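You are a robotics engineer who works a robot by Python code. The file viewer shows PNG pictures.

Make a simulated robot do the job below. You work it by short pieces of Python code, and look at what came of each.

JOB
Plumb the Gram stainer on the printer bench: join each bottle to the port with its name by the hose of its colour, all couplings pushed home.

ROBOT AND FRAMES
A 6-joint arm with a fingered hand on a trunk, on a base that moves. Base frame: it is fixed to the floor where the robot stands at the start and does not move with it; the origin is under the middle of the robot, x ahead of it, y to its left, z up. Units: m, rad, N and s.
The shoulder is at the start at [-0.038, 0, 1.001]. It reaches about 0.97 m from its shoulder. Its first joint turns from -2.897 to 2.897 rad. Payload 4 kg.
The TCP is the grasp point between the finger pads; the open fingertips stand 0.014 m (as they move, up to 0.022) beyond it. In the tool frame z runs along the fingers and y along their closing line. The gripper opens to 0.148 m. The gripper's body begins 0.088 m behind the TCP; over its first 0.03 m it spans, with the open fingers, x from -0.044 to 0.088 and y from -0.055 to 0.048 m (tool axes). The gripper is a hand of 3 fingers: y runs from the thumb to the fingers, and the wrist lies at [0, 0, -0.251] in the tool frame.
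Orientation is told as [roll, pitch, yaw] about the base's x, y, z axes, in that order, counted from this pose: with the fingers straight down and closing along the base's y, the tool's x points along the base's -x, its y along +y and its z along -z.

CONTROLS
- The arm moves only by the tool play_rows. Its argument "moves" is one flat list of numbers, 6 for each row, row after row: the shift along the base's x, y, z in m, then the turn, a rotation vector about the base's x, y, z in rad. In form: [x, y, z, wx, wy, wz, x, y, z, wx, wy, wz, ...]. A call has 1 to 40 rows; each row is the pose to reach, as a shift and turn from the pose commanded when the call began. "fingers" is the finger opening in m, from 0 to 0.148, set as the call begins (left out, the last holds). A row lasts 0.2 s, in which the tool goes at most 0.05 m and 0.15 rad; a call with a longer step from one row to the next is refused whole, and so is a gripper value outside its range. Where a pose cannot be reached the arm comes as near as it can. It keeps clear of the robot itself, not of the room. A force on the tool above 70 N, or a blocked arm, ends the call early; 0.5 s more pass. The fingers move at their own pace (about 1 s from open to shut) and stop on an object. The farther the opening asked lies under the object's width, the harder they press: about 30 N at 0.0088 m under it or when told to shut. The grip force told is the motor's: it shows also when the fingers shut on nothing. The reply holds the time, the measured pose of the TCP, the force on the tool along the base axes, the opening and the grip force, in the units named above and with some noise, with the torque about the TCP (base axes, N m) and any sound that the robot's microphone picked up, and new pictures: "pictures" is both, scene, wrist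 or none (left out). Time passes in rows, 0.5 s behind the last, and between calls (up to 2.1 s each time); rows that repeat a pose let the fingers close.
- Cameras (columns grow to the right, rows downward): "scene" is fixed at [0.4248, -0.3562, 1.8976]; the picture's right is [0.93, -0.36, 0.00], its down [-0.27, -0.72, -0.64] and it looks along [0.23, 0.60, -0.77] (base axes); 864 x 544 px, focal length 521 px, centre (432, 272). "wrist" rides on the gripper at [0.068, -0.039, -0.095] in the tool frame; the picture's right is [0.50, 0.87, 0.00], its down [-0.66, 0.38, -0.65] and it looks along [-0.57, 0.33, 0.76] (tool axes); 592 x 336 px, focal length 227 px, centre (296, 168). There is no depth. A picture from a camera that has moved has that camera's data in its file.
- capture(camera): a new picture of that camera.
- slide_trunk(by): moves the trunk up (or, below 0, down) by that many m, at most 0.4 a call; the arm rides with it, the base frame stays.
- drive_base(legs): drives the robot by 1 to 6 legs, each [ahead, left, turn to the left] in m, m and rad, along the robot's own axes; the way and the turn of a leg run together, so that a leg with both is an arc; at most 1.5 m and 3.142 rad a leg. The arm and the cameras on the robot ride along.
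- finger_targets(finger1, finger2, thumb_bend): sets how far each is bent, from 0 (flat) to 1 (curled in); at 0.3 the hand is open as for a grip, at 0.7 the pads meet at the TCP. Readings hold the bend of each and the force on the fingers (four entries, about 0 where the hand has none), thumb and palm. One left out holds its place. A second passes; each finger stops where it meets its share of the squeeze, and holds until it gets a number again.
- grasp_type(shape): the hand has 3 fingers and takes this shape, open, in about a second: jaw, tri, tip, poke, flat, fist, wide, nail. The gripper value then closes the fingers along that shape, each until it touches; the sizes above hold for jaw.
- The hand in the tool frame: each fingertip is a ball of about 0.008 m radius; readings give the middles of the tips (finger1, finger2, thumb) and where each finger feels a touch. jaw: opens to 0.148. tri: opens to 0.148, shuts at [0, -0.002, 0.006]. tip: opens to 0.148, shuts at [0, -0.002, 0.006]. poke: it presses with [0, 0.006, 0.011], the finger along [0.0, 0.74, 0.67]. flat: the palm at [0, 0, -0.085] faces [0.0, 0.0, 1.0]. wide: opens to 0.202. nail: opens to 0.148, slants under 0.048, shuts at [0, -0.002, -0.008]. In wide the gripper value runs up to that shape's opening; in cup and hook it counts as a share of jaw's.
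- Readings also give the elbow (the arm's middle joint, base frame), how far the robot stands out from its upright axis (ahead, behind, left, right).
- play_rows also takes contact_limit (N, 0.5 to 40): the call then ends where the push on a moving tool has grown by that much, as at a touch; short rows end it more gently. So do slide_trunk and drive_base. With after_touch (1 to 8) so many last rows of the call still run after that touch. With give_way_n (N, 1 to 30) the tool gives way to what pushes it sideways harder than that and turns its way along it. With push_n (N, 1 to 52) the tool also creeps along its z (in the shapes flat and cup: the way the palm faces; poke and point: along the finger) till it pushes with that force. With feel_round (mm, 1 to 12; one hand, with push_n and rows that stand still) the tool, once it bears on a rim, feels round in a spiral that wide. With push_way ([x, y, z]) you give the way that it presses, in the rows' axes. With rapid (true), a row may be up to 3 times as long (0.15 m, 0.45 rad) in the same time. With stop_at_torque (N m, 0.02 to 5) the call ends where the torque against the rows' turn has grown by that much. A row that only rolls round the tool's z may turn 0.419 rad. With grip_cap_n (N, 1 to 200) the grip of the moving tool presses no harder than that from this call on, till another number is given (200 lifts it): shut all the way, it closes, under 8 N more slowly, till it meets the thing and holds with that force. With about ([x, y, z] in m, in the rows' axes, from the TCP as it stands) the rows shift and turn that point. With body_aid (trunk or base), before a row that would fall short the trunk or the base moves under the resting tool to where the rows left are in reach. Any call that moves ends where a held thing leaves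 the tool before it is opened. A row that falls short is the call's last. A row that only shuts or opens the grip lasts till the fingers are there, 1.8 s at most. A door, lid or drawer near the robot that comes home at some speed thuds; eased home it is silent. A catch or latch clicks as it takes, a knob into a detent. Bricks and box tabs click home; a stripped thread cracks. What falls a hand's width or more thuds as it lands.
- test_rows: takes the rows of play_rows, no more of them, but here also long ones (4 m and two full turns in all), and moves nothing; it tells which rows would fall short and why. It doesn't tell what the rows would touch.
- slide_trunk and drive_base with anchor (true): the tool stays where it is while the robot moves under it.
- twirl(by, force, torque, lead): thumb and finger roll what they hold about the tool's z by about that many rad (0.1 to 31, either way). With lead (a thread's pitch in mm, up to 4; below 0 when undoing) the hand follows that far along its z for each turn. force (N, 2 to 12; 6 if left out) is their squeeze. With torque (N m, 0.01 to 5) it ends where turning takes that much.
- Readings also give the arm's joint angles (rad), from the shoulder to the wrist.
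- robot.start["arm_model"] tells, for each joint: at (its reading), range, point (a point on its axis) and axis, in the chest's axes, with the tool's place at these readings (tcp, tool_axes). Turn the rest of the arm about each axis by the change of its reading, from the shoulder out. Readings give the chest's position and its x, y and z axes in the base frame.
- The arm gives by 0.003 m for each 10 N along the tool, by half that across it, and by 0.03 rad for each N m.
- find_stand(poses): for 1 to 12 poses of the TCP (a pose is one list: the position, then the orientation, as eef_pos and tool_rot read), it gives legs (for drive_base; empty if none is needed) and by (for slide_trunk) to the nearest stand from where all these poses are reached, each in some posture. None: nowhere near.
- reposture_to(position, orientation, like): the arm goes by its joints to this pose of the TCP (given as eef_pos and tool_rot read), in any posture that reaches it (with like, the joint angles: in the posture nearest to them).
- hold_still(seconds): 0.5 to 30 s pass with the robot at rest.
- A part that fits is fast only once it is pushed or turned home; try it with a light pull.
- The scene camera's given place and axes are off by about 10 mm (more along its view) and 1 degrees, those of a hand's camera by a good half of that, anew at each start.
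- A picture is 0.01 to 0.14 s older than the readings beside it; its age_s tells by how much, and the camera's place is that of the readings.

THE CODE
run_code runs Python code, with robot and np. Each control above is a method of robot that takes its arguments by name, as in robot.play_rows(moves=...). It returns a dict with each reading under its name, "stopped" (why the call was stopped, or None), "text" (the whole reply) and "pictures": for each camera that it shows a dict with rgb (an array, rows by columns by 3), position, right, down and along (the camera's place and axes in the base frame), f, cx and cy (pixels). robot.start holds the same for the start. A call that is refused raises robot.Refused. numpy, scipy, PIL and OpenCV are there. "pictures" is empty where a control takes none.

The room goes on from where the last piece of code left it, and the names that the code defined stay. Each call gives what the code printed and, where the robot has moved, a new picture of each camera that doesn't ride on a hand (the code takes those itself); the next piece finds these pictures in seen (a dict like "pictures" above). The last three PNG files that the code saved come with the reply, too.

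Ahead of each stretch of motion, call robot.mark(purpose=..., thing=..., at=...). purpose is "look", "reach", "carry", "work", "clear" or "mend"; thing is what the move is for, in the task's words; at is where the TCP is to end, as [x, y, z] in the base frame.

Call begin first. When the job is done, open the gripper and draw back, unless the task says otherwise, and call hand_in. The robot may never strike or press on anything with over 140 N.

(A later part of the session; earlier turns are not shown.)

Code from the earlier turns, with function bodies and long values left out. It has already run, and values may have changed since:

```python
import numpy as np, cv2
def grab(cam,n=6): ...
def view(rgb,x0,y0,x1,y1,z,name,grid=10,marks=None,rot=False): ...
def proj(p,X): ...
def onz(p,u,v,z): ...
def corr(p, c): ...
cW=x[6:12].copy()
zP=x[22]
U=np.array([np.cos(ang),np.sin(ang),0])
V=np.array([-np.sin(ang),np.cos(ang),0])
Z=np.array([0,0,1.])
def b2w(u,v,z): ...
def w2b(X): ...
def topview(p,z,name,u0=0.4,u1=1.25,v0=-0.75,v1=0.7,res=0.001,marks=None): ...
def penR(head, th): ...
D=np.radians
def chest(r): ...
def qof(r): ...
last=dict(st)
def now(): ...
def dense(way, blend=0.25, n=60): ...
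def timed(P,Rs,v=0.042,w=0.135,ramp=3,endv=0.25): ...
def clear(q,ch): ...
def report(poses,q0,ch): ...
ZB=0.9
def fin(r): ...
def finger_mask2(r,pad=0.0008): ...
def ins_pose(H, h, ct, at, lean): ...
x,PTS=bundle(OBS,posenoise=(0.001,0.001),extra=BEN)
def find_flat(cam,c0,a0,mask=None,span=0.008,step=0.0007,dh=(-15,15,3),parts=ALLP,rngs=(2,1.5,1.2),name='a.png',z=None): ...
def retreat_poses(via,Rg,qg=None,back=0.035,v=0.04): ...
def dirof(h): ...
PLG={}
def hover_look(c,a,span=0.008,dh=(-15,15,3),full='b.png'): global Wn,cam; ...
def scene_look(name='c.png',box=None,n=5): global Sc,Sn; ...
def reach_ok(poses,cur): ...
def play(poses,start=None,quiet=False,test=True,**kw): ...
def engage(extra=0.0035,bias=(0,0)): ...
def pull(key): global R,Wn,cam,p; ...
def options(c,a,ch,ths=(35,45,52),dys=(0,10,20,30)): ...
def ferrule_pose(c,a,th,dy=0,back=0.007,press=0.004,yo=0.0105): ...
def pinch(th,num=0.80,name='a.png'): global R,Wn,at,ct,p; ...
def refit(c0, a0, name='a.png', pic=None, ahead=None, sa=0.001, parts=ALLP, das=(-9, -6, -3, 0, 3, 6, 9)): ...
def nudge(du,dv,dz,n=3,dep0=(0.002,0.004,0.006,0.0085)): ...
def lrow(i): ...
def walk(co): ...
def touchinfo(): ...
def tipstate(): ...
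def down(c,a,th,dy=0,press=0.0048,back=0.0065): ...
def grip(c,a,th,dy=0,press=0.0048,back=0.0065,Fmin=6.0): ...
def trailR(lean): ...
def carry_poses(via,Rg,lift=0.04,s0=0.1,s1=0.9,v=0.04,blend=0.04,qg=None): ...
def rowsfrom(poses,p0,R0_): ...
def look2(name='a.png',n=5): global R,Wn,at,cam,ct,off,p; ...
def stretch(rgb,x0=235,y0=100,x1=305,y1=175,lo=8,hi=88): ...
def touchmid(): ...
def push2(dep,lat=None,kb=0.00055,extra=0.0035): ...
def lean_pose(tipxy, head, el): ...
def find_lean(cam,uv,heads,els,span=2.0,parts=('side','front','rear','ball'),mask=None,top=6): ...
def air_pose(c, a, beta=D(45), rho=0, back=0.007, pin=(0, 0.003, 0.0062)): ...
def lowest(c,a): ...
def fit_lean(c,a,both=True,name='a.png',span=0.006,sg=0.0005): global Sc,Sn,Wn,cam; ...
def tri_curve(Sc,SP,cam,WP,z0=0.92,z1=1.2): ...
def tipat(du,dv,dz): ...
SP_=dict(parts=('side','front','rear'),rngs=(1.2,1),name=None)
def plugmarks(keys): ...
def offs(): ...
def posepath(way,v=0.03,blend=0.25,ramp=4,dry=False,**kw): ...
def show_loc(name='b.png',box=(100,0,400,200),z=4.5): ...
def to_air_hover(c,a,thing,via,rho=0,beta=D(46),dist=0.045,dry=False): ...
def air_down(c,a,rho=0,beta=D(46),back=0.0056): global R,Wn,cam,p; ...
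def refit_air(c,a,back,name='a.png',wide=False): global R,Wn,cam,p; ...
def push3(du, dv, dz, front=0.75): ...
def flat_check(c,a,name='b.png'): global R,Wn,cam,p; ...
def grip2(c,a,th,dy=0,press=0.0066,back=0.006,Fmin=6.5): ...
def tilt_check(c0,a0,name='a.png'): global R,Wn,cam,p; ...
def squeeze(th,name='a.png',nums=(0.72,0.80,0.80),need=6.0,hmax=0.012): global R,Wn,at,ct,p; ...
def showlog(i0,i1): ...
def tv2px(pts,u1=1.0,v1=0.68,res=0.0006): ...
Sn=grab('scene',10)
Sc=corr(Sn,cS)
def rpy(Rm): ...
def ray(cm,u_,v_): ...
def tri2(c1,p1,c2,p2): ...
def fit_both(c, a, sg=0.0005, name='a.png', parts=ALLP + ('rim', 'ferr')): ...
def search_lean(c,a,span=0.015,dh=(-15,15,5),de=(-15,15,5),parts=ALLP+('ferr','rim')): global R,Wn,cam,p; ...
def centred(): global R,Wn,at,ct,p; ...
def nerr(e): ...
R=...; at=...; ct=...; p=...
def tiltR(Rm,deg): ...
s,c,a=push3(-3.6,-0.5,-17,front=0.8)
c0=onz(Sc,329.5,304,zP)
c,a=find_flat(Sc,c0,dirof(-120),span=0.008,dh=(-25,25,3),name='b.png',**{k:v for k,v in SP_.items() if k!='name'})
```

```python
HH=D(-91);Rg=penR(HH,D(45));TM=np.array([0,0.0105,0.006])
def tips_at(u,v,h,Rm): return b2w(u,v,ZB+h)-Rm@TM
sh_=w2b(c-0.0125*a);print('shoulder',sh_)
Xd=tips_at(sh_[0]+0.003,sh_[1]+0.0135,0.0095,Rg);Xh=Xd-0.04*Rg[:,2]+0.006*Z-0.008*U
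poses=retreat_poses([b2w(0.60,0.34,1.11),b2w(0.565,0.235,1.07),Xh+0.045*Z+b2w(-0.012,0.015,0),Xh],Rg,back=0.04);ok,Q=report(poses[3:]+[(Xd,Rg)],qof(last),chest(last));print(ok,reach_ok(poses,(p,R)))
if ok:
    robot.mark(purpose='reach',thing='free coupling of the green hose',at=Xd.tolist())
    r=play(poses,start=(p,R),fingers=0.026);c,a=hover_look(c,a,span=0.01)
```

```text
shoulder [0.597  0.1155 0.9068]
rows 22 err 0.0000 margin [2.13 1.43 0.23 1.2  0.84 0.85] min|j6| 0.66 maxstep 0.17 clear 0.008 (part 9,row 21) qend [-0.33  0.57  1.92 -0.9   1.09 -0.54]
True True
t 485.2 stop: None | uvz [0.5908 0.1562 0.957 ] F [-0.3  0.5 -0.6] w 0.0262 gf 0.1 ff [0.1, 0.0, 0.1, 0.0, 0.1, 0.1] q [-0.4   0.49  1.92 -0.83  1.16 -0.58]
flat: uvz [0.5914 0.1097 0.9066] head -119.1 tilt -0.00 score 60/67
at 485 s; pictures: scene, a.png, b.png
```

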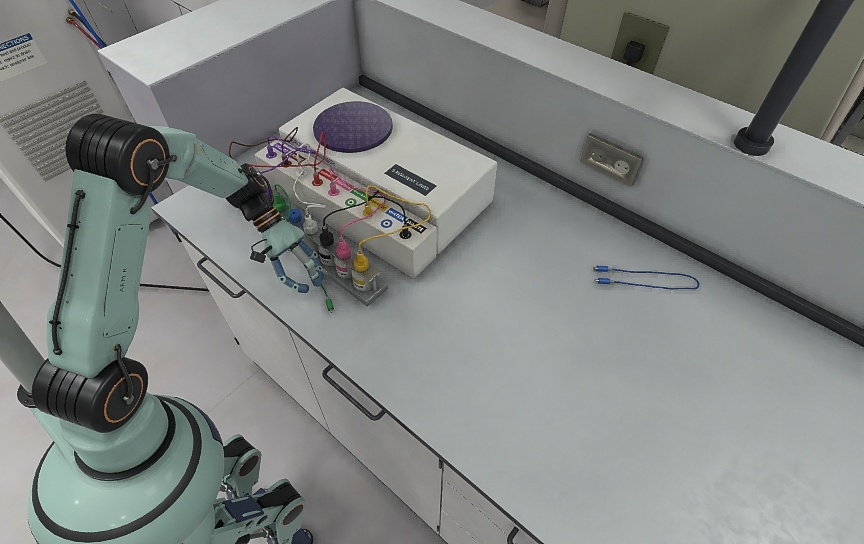

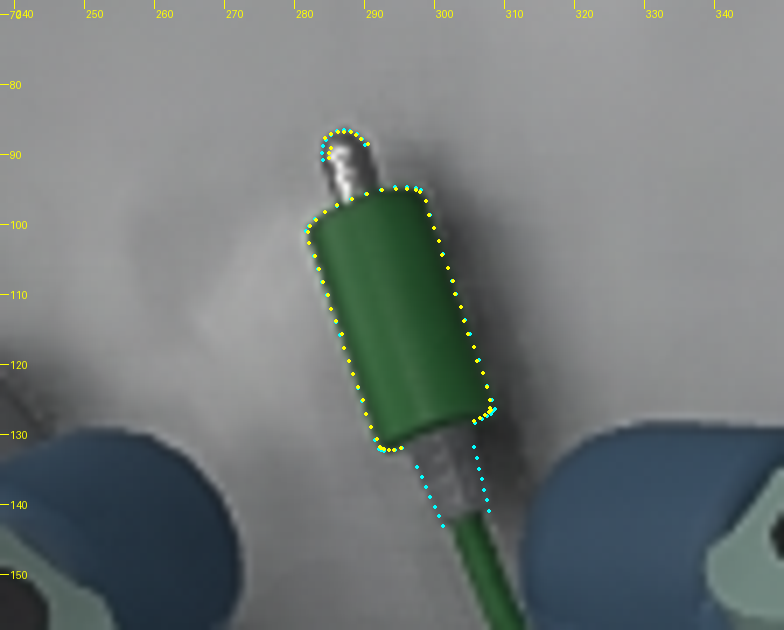

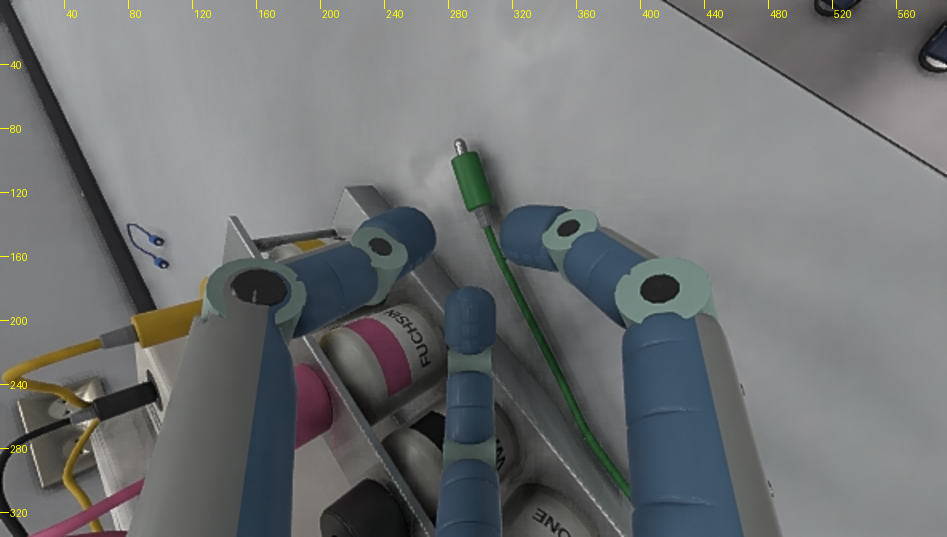

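```python
sh_=w2b(c-0.0125*a);print('shoulder',sh_)
Xd=tips_at(sh_[0]+0.0025,sh_[1]+0.0135,0.0092,Rg);Xe=Xd-0.021*U;cur=now()
poses=timed(*dense([cur,(Xd+0.012*Z+0.003*V,Rg),(Xd,Rg)],blend=0.1),v=0.016,ramp=2,endv=0.3)+[(Xd+(Xe-Xd)*s,Rg) for s in (0.2,0.5,0.8,1.0)]
ok,Q=report(poses,qof(last),chest(last))
if ok:
    robot.mark(purpose='work',thing='square up the free green coupling on the bench',at=Xe.tolist())
    r=play(poses,start=cur,test=False);fin(r)
    Wn=grab('wrist',4);cam=corr(Wn,cW);c,a=find_flat(cam,c-0.004*U,dirof(-98),finger_mask2(last),span=0.014,dh=(-24,24,3));p,R=now()
    T=np.array(last['fingertips']);mid=p+R@((T[0]+T[1])/2);d=c-0.0125*a-mid;print('shoulder ahead %.1f lateral %.1f'%(d@a*1e3,d@np.cross(Z,a)*1e3));view(Wn['rgb'],0,0,592,336,1.6,'b.png',grid=40)
    options(c,a,chest(last),ths=(45,),dys=(0,4,8))
```

```text
shoulder [0.5975 0.1206 0.9067]
rows 9 err 0.0000 margin [2.47 1.49 0.58 1.96 0.85 2.43] min|j6| 1.08 maxstep 0.02 clear 0.008 (part 9,row 4) qend [-0.35  0.54  1.98 -0.9   1.08 -0.5 ]
t 487.3 stop: None | uvz [0.5785 0.1315 0.9211] F [ 0.2 -0.5  0.8] w 0.0258 gf 0.1 ff [0.1, 0.0, 0.0, 0.0, 0.0, 0.0] q [-0.36  0.54  1.99 -0.91  1.08 -0.49]
 bend [0.63, 0.63, 0.63] tips [[0.0182, 0.0106, 0.0058], [-0.0179, 0.0112, 0.0046], [0.0003, -0.022, 0.0062]] h [0.0095 0.0099 0.0324] touch None
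flat: uvz [0.5792 0.1084 0.9065] head -106.2 tilt -0.00 score 60/67
shoulder ahead 13.3 lateral 8.2
45 0 (array([-0.3 ,  0.62,  1.81, -0.72,  1.21, -0.48]), array([0.007, 2.   ])) [-0.  2.]
45 4 (array([-0.32,  0.61,  1.85, -0.77,  1.17, -0.49]), array([0.011, 9.   ])) [0.007 2.   ]
45 8 (array([-0.33,  0.59,  1.89, -0.81,  1.14, -0.5 ]), array([0.013, 9.   ])) [0.014 9.   ]
at 487 s; pictures: scene, a.png, b.png
```

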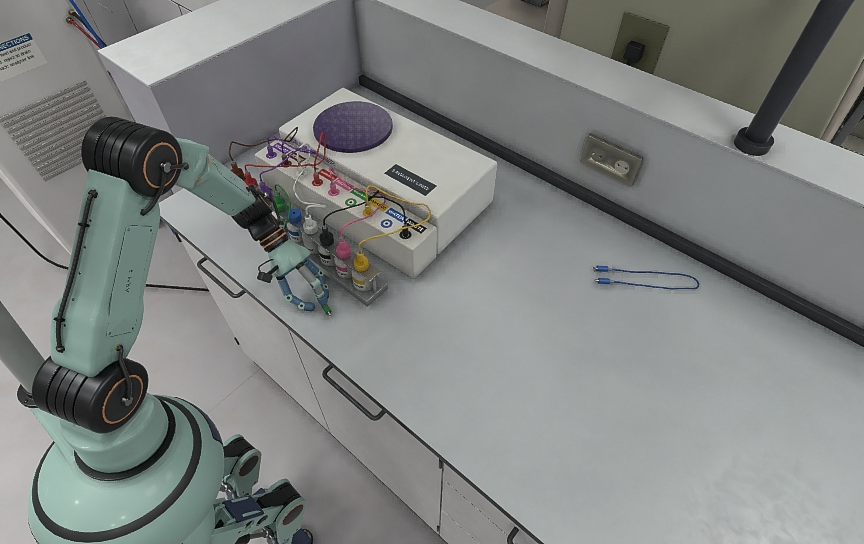

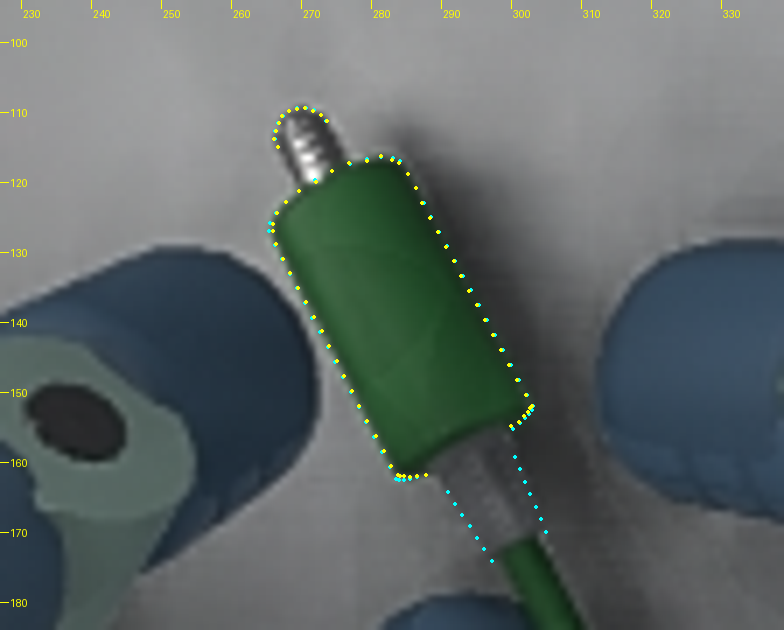

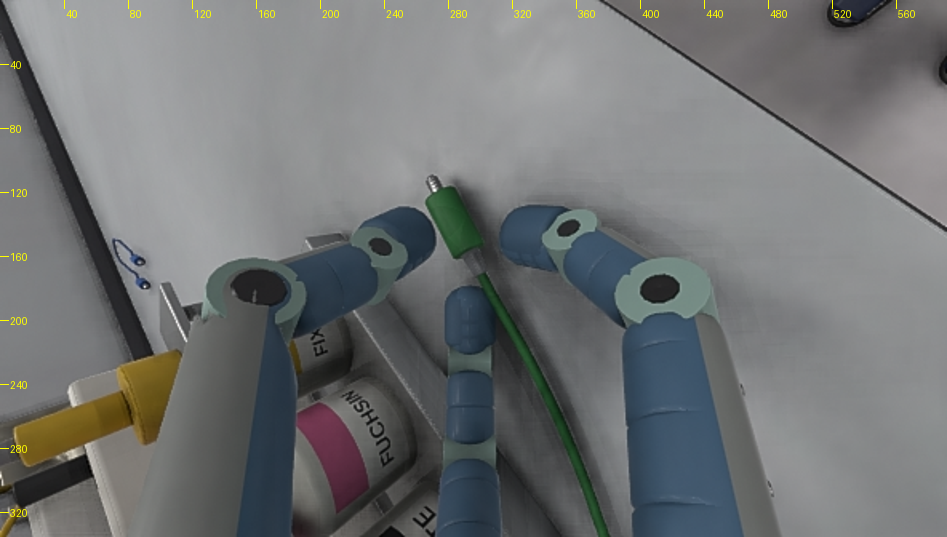

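```python
TH,DY=D(45),D(3)
Xg,Rg=ferrule_pose(c,a,TH,DY,press=0.0067,back=0.006);cur=now();f=Rg[:,2]*[1,1,0];f/=np.linalg.norm(f)
poses=timed(*dense([cur,(Xg+0.0105*Z-0.0022*f,Rg),(Xg,Rg)],blend=0.05),v=0.01,ramp=2,endv=0.3);ok,Q=report(poses,qof(last),chest(last))
if ok:
    robot.mark(purpose='reach',thing='free coupling of the green hose',at=Xg.tolist())
    r=play(poses,start=cur,test=False);fin(r);s_,l_=flat_check(c,a)
    if not r['stopped'] and 6.3<r['force'][2]<12 and abs(l_)<0.003 and 0.009<s_<0.0137: squeeze(TH);offs()
    else: print('CHECK')
```

```text
rows 4 err 0.0000 margin [2.52 1.44 0.63 2.01 0.83 2.5 ] min|j6| 1.11 maxstep 0.09 clear 0.009 (part 9,row 3) qend [-0.31  0.62  1.84 -0.76  1.17 -0.48]
t 488.7 stop: None | uvz [0.5844 0.1317 0.9152] F [0.2 1.9 7.9] w 0.0259 gf 0.0 ff [3.9, 4.5, 0.0, 0.0, 0.1, 0.1] q [-0.31  0.61  1.84 -0.75  1.18 -0.49]
   > touch: [[0.0162, 0.0122, 0.0117], [-0.018, 0.0125, 0.0115], -]
 bend [0.65, 0.65, 0.63] tips [[0.0176, 0.0074, 0.0043], [-0.0174, 0.0072, 0.0048], [0.0001, -0.0208, 0.0056]] h [0.007  0.0067 0.0259] touch [[0.0162, 0.0122, 0.0117], [-0.018, 0.0125, 0.0115], None]
flat: uvz [0.58   0.111  0.9066] head -113.0 tilt -0.00 score 48/67
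  shoulder ahead of tips 10.2 mm, lateral 4.5 mm
CHECK
at 489 s; pictures: scene, b.png
```

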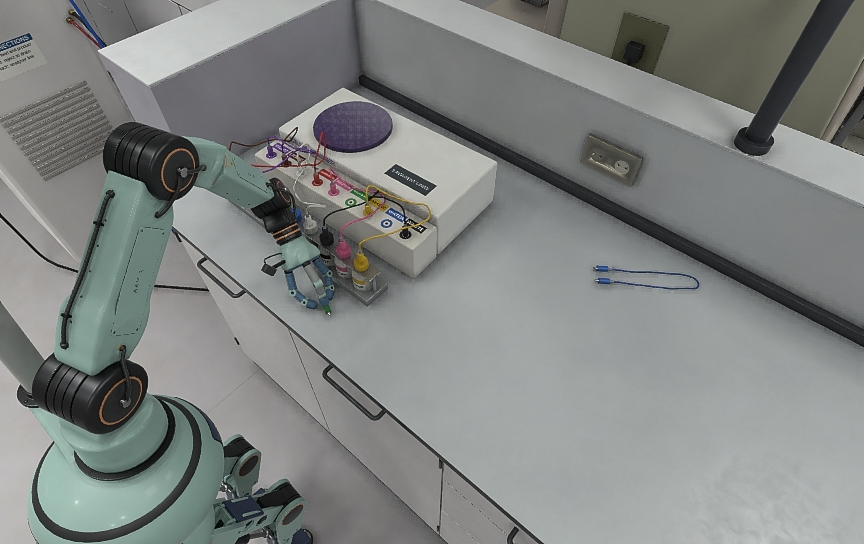

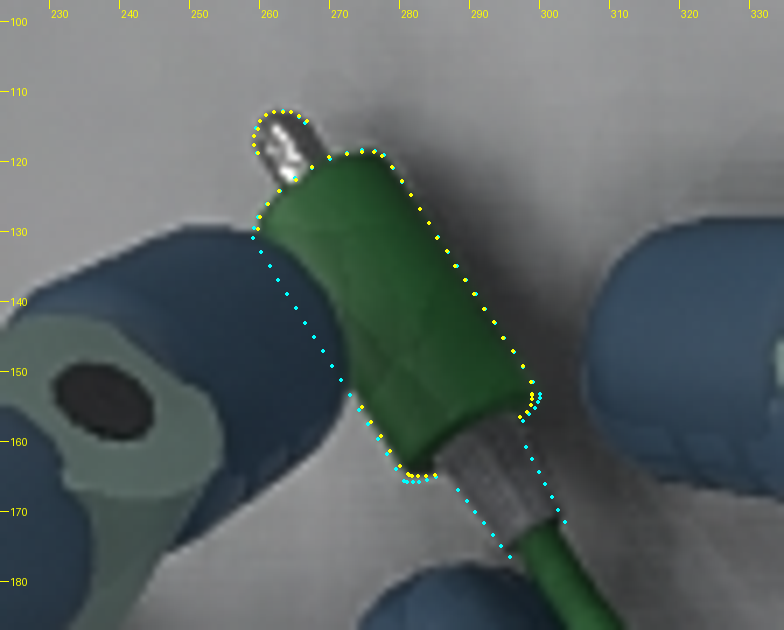

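```python
squeeze(TH);offs()
```

```text
t 489.7 stop: None | uvz [0.5846 0.131  0.9154] F [-0.8  2.3  8.7] w 0.0125 gf 4.8 ff [4.9, 4.4, 0.0, 0.0, 0.1, 0.0] q [-0.31  0.61  1.84 -0.75  1.18 -0.49]
   > touch: [[0.0069, 0.0071, 0.0158], [-0.0062, 0.0069, 0.0155], -]
 bend [0.67, 0.68, 0.63] tips [[0.0101, 0.0039, 0.0088], [-0.0103, 0.0043, 0.0078], [0.0001, -0.0208, 0.0056]] h [0.0064 0.0068 0.0261] touch [[0.0069, 0.0071, 0.0158], [-0.0062, 0.0069, 0.0155], None]
t 490.9 stop: None | uvz [0.5856 0.1275 0.9133] F [-0.8  0.1 -0.2] w 0.0097 gf 4.4 ff [4.3, 4.2, 0.1, 0.0, 0.1, 0.0] q [-0.3   0.61  1.84 -0.75  1.17 -0.49]
   > touch: [[0.0031, 0.0012, 0.0058], [-0.0037, 0.0023, 0.0068], -]
 bend [0.7, 0.7, 0.63] tips [[0.0084, 0.0021, 0.0048], [-0.0089, 0.0022, 0.0064], [0.0001, -0.0208, 0.0056]] h [0.0084 0.0072 0.024 ] touch [[0.0031, 0.0012, 0.0058], [-0.0037, 0.0023, 0.0068], None]
t 491.8 stop: None | uvz [0.5857 0.1276 0.9134] F [ 0.2 -0.1  0.1] w 0.0078 gf 6.9 ff [7.1, 7.2, 0.0, 0.1, 0.0, 0.0] q [-0.3   0.61  1.84 -0.75  1.17 -0.49]
   > touch: [[0.0027, -0.0003, 0.0052], [-0.003, 0.0001, 0.0049], -]
 bend [0.71, 0.71, 0.63] tips [[0.008, 0.0001, 0.0042], [-0.01, -0.0007, 0.0041], [0.0001, -0.0208, 0.0056]] h [0.0104 0.011  0.0241] touch [[0.0027, -0.0003, 0.0052], [-0.003, 0.0001, 0.0049], None]
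in hand c [ 0.0001 -0.0138  0.02  ] a [ 0.0568 -0.7117  0.7002] angle 45.5 rear ahead of tips 0.0082 axis off [-0.0001  0.0012  0.0013] edges 42.0 end [ 0.0013 -0.0295  0.0354]
  touch offset e 0.8 s 0.5 ff [7.1, 7.2]
at 492 s; pictures: scene, a.png
```

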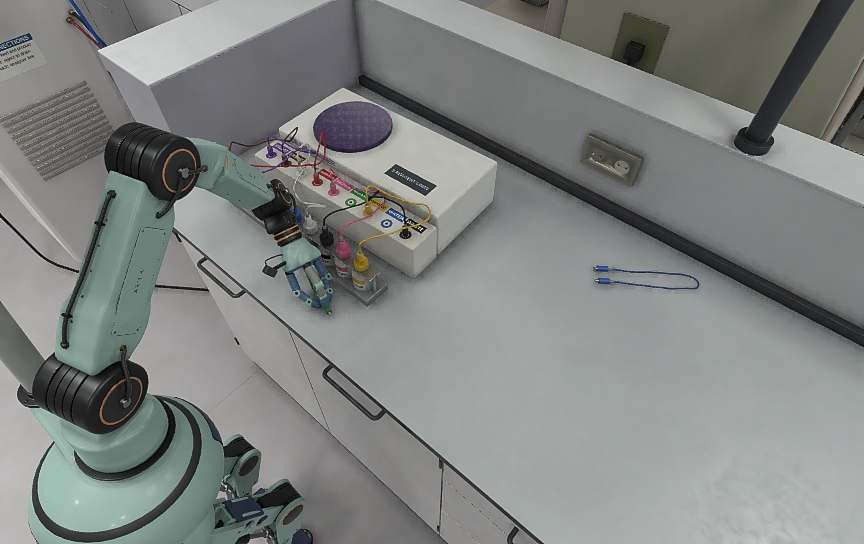

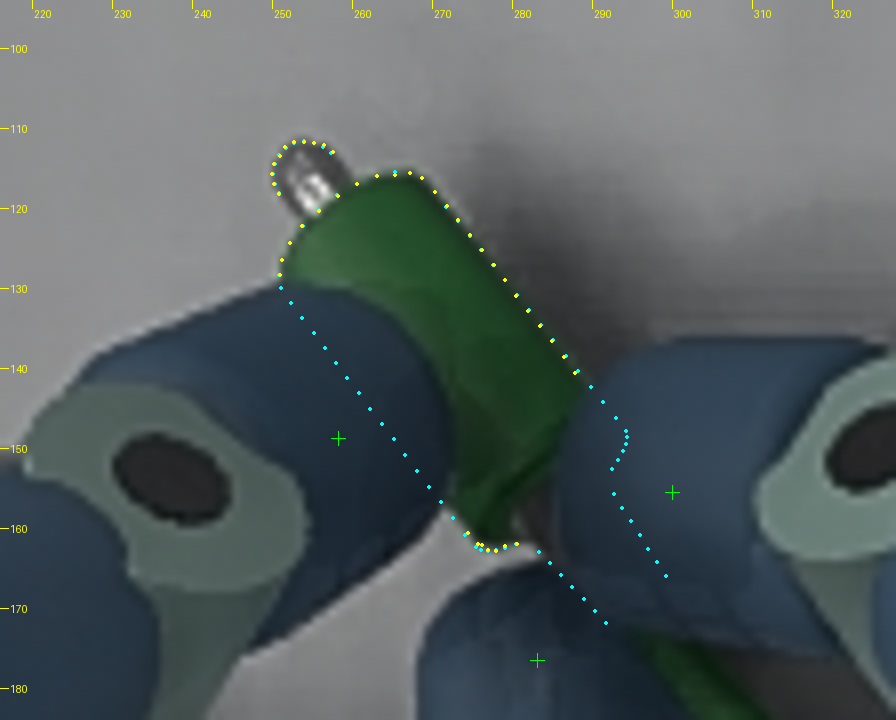

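```python
H=PTS['Pgreen'];Xi,Ri=ins_pose(H,0.018,ct,at,D(170))
via=[b2w(0.572,0.14,1.08),b2w(0.62,0.18,1.215),b2w(0.765,0.22,1.225),Xi+0.05*Z,Xi]
poses,cur=carry_poses(via,Ri,lift=0.03,s0=0.12,s1=0.85,v=0.036,blend=0.05);ok,Q=report(poses[1:],qof(last),chest(last));print(ok,reach_ok(poses,cur),[round(clear(q,chest(last))[0],3) for q in Q[:10]])
if ok:
    robot.mark(purpose='carry',thing='free green coupling to the MALACHITE port',at=Xi.tolist())
    r=play(poses,start=cur);fin(r);offs()
    look2();view(Wn['rgb'],0,0,592,336,1.6,'b.png',grid=40)
```

```text
rows 24 err 0.0000 margin [2.46 1.26 0.45 1.61 0.79 1.57] min|j6| 0.33 maxstep 0.17 clear 0.010 (part 2,row 0) qend [-0.23  0.26  1.88 -1.25  0.33  1.43]
True True [np.float64(0.01), np.float64(0.017), np.float64(0.027), np.float64(0.046), np.float64(0.065), np.float64(0.086), np.float64(0.108), np.float64(0.129), np.float64(0.139), np.float64(0.147)]
t 497.3 stop: None | uvz [0.7835 0.2212 1.0785] F [-0.2  0.1 -0.2] w 0.0077 gf 7.0 ff [7.0, 7.3, 0.1, 0.0, 0.1, 0.0] q [-0.24  0.25  1.88 -1.23  0.34  1.41]
   > touch: [[0.0026, 0.0002, 0.0046], [-0.0033, 0.0003, 0.0053], -]
 bend [0.71, 0.71, 0.63] tips [[0.0081, -0.0007, 0.0038], [-0.0081, -0.0002, 0.0043], [0.0001, -0.0208, 0.0056]] h [0.1748 0.1758 0.1597] touch [[0.0026, 0.0002, 0.0046], [-0.0033, 0.0003, 0.0053], None]
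  touch offset e 1.1 s 0.1 ff [7.0, 7.3]
locate: shift [-0.3  0.  -0.7] rot [ 1.1  0.5 -3. ] edges 76 med err 0.14
in hand c [-0.0008 -0.0142  0.0195] a [ 0.0343 -0.7411  0.6705] angle 47.9 rear ahead of tips 0.0081 pivot moved [-0.5  0.2  0.2] score 33.9
end-H [-2.8  -1.58 18.16] axis [-0.048 -0.02  -0.999]
at 497 s; pictures: scene, a.png, b.png
```

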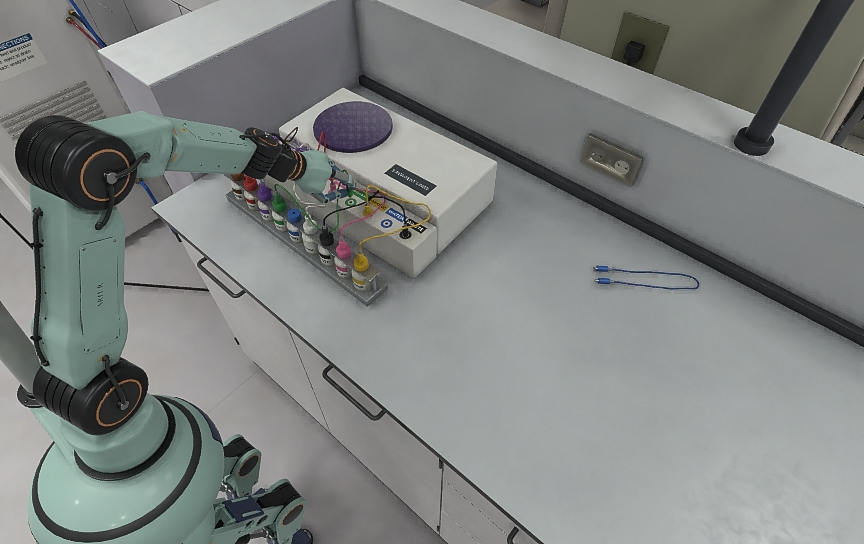

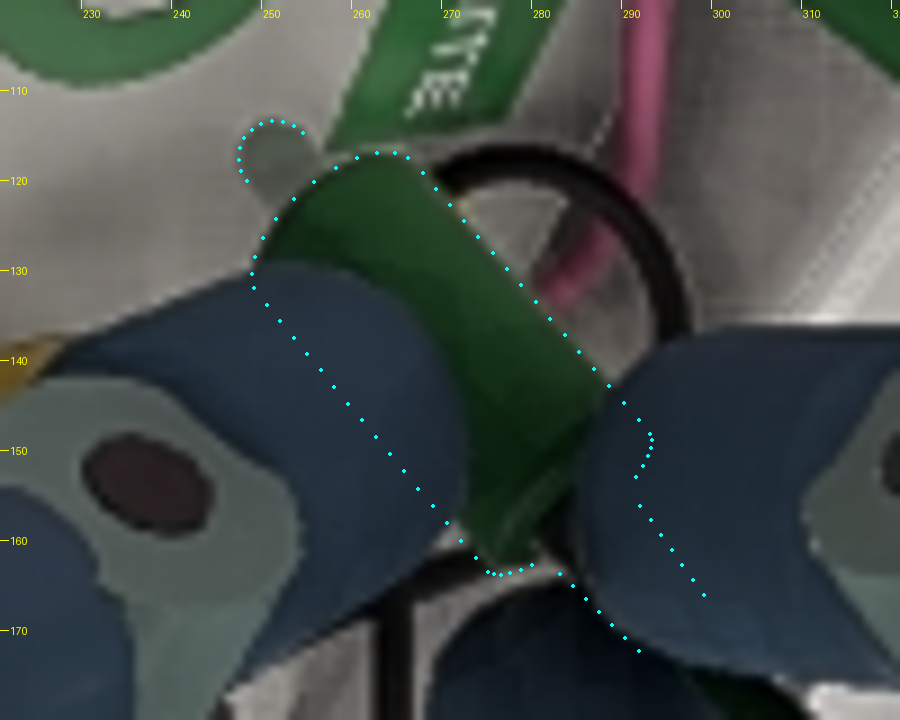

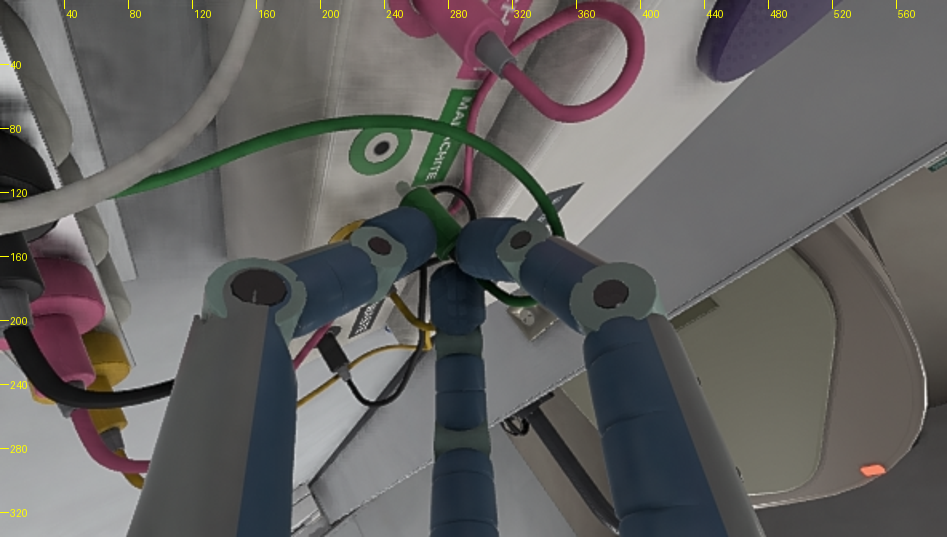

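```python
scene_look(None,n=10);view(Sn['rgb'],255,160,385,270,8.5,'b.png',grid=10,marks=[tuple(proj(Sc,H))]);show_loc('a.png',box=(120,20,360,170),z=4.5)
```

```text
at 497 s; pictures: b.png, a.png
```

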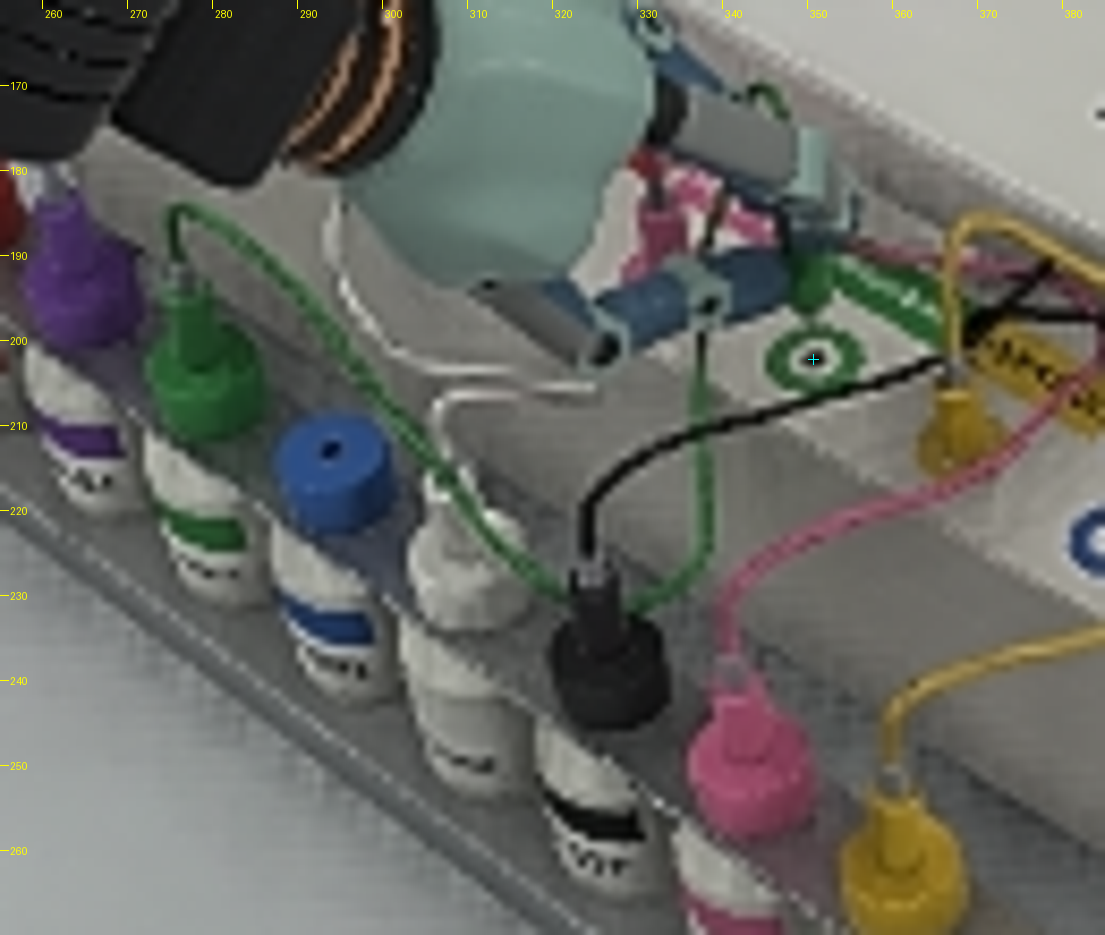

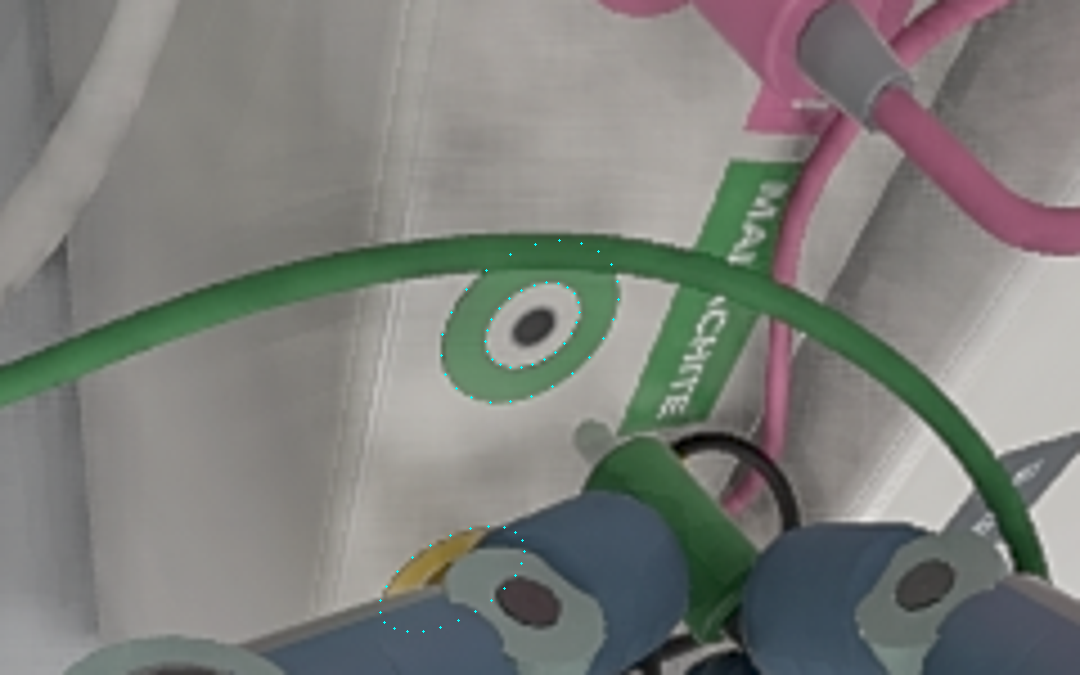

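```python
robot.mark(purpose='work',thing='push the green coupling home in the MALACHITE port',at=(p-0.03*Z).tolist())
c,a=engage(); touchinfo(); offs()
```

```text
t 498.8 stop: None | uvz [0.7829 0.2229 1.0567] F [ 0.8 -0.1  5.3] w 0.0093 gf 8.7 ff [8.0, 8.1, 0.1, 0.0, 0.0, 0.0] q [-0.23  0.28  1.94 -1.67  0.31  1.88]
   > touch: [[0.0026, 0.0025, 0.006], [-0.0033, 0.003, 0.0064], -]
 bend [0.71, 0.7, 0.63] tips [[0.0075, 0.0012, 0.0035], [-0.0091, 0.0021, 0.0049], [0.0001, -0.0208, 0.0056]] h [0.155  0.1552 0.1375] touch [[0.0026, 0.0025, 0.006], [-0.0033, 0.003, 0.0064], None]
locate: shift [ 0.9 -1.1 -2. ] rot [ 0.9 -0.  -3.1] edges 140 med err 0.14
in socket: end-H [ 0.04 -0.14 -2.89] axis [-0.016 -0.021 -1.   ] by tips [ 0.015 -0.018 -1.   ] tips height 0.0393 score 25.4
  tips [-0.6  0.7 39.3] touch [ 1.7  0.9 38.8] F [ 0.8 -0.1  5.3] torque about hole [ 0.04   0.02  -0.021]
  touch offset e 2.2 s 0.6 ff [8.0, 8.1]
at 499 s; pictures: scene, a.png
```

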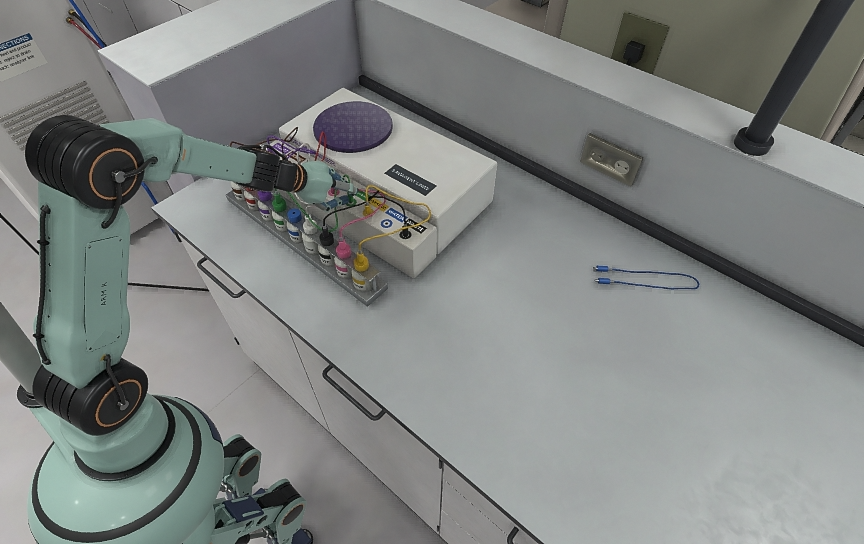

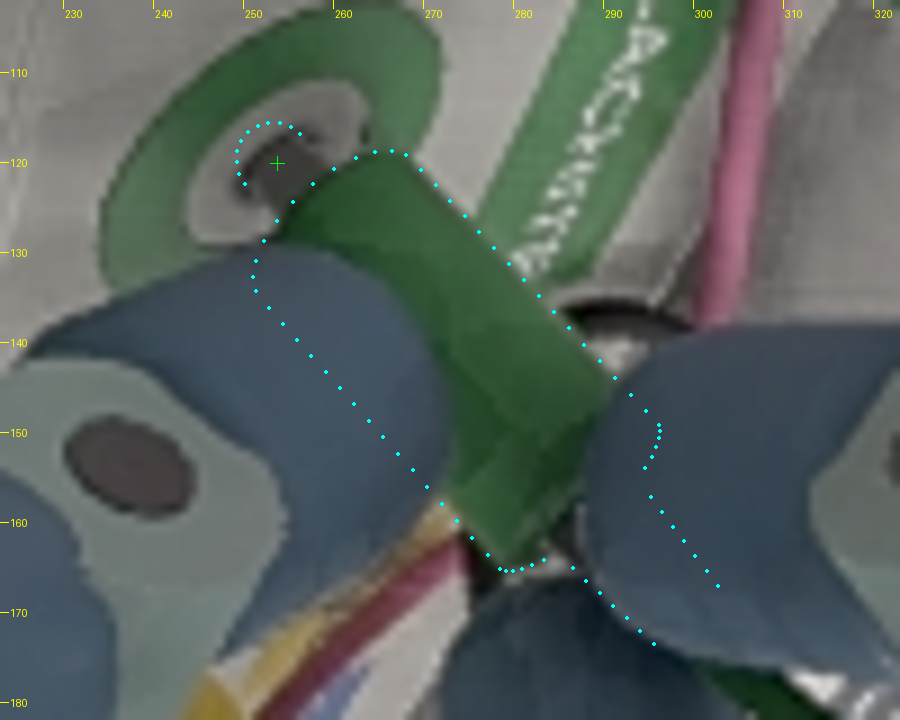

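```python
s,c,a=push3(-5.3,0.8,-16.5,front=0.8);offs();print(s)
```

```text
t 500.5 stop: None | uvz [0.7761 0.2227 1.0448] F [-1.1  1.6 17. ] w 0.0141 gf 11.1 ff [12.6, 10.0, 0.0, 0.0, 0.0, 0.1] q [-0.24  0.29  1.98 -1.83  0.32  2.04]
   > touch: [[0.0042, 0.0061, 0.0091], [-0.0041, 0.0058, 0.0072], -]
   > heard: snap
 bend [0.7, 0.7, 0.63] tips [[0.0074, 0.0059, 0.0048], [-0.0077, 0.0053, 0.0046], [0.0001, -0.0208, 0.0056]] h [0.1459 0.146  0.1255] touch [[0.0042, 0.0061, 0.0091], [-0.0041, 0.0058, 0.0072], None]
locate: shift [ 0.9  0.1 -1.1] rot [ 1.3  0.8 -3. ] edges 138 med err 0.12
in socket: end-H [ 0.31 -0.87 -8.77] axis [ 0.061 -0.072 -0.996] by tips [ 0.131 -0.065 -0.989] tips height 0.0310 score 23.6
  tips [-4.4  2.2 31. ] touch [-1.5  2.  29. ] F [-1.1  1.6 17. ] torque about hole [ 0.02  -0.025  0.035]
  touch offset e 2.7 s 2.2 ff [12.6, 10.0]
True
at 500 s; pictures: scene, a.png
```

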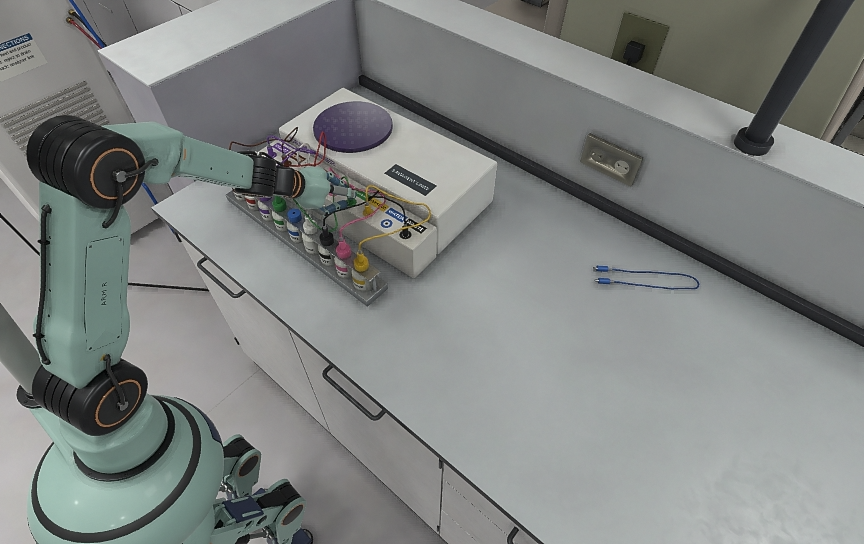

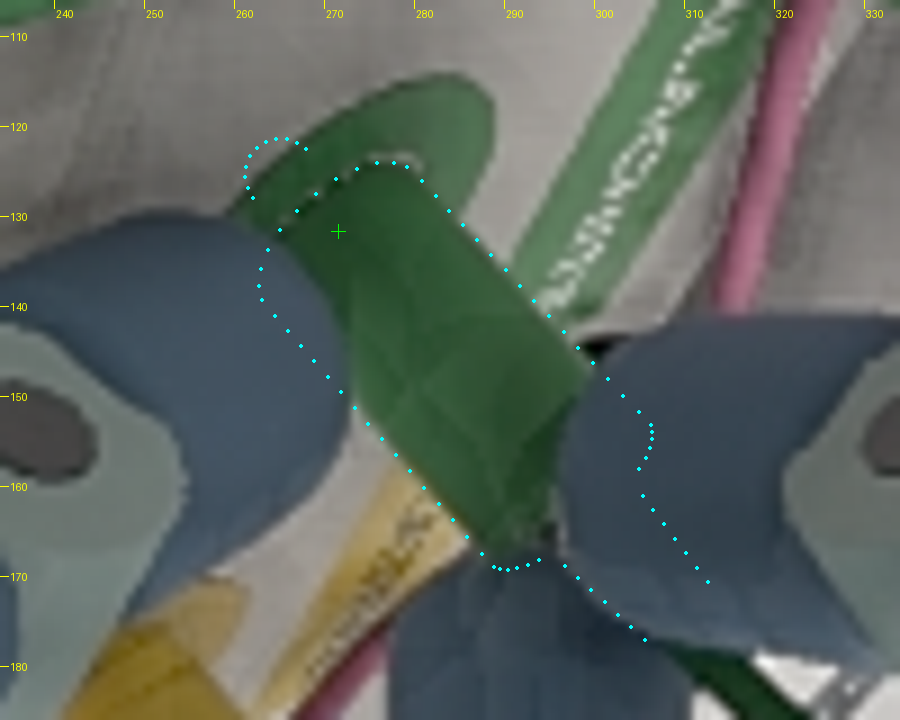

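```python
pull('Pgreen');offs();view(Wn['rgb'],0,0,592,336,1.6,'b.png',grid=40)
scene_look(None,n=10);topview(Sc,ZB+0.002,'c.png',u0=0.98,u1=1.26,v0=-0.58,v1=-0.26,res=0.0003)
cb,ab=find_flat(Sc,*PLG['b1'],span=0.006,dh=(-12,12,3),**SP_);cb2,ab2=find_flat(Sc,*PLG['b2'],span=0.006,dh=(-12,12,3),**SP_)
```

```text
t 501.8 stop: None | uvz [0.7803 0.2223 1.0522] F [-0.3  0.4 -4.4] w 0.0069 gf 4.8 ff [4.9, 4.7, 0.0, 0.0, 0.0, 0.0] q [-0.23  0.28  1.95 -1.68  0.31  1.89]
   > touch: [[0.0032, 0.0002, 0.0063], [-0.0022, -0.0001, 0.0056], -]
 bend [0.71, 0.72, 0.63] tips [[0.0082, -0.0007, 0.0029], [-0.0069, -0.0013, 0.0035], [0.0001, -0.0208, 0.0056]] h [0.1495 0.1491 0.1331] touch [[0.0032, 0.0002, 0.0063], [-0.0022, -0.0001, 0.0056], None]
locate: shift [ 0.9  0.  -0.5] rot [-0.3  0.6 -3.1] edges 125 med err 0.12
  touch offset e 2.7 s 1.2 ff [4.9, 4.7]
flat: uvz [ 1.0596 -0.3423  0.9068] head 128.1 tilt -0.00 score 52/56
flat: uvz [ 1.0902 -0.3206  0.9068] head 125.5 tilt 0.00 score 53/56
at 502 s; pictures: scene, a.png, b.png, c.png
```

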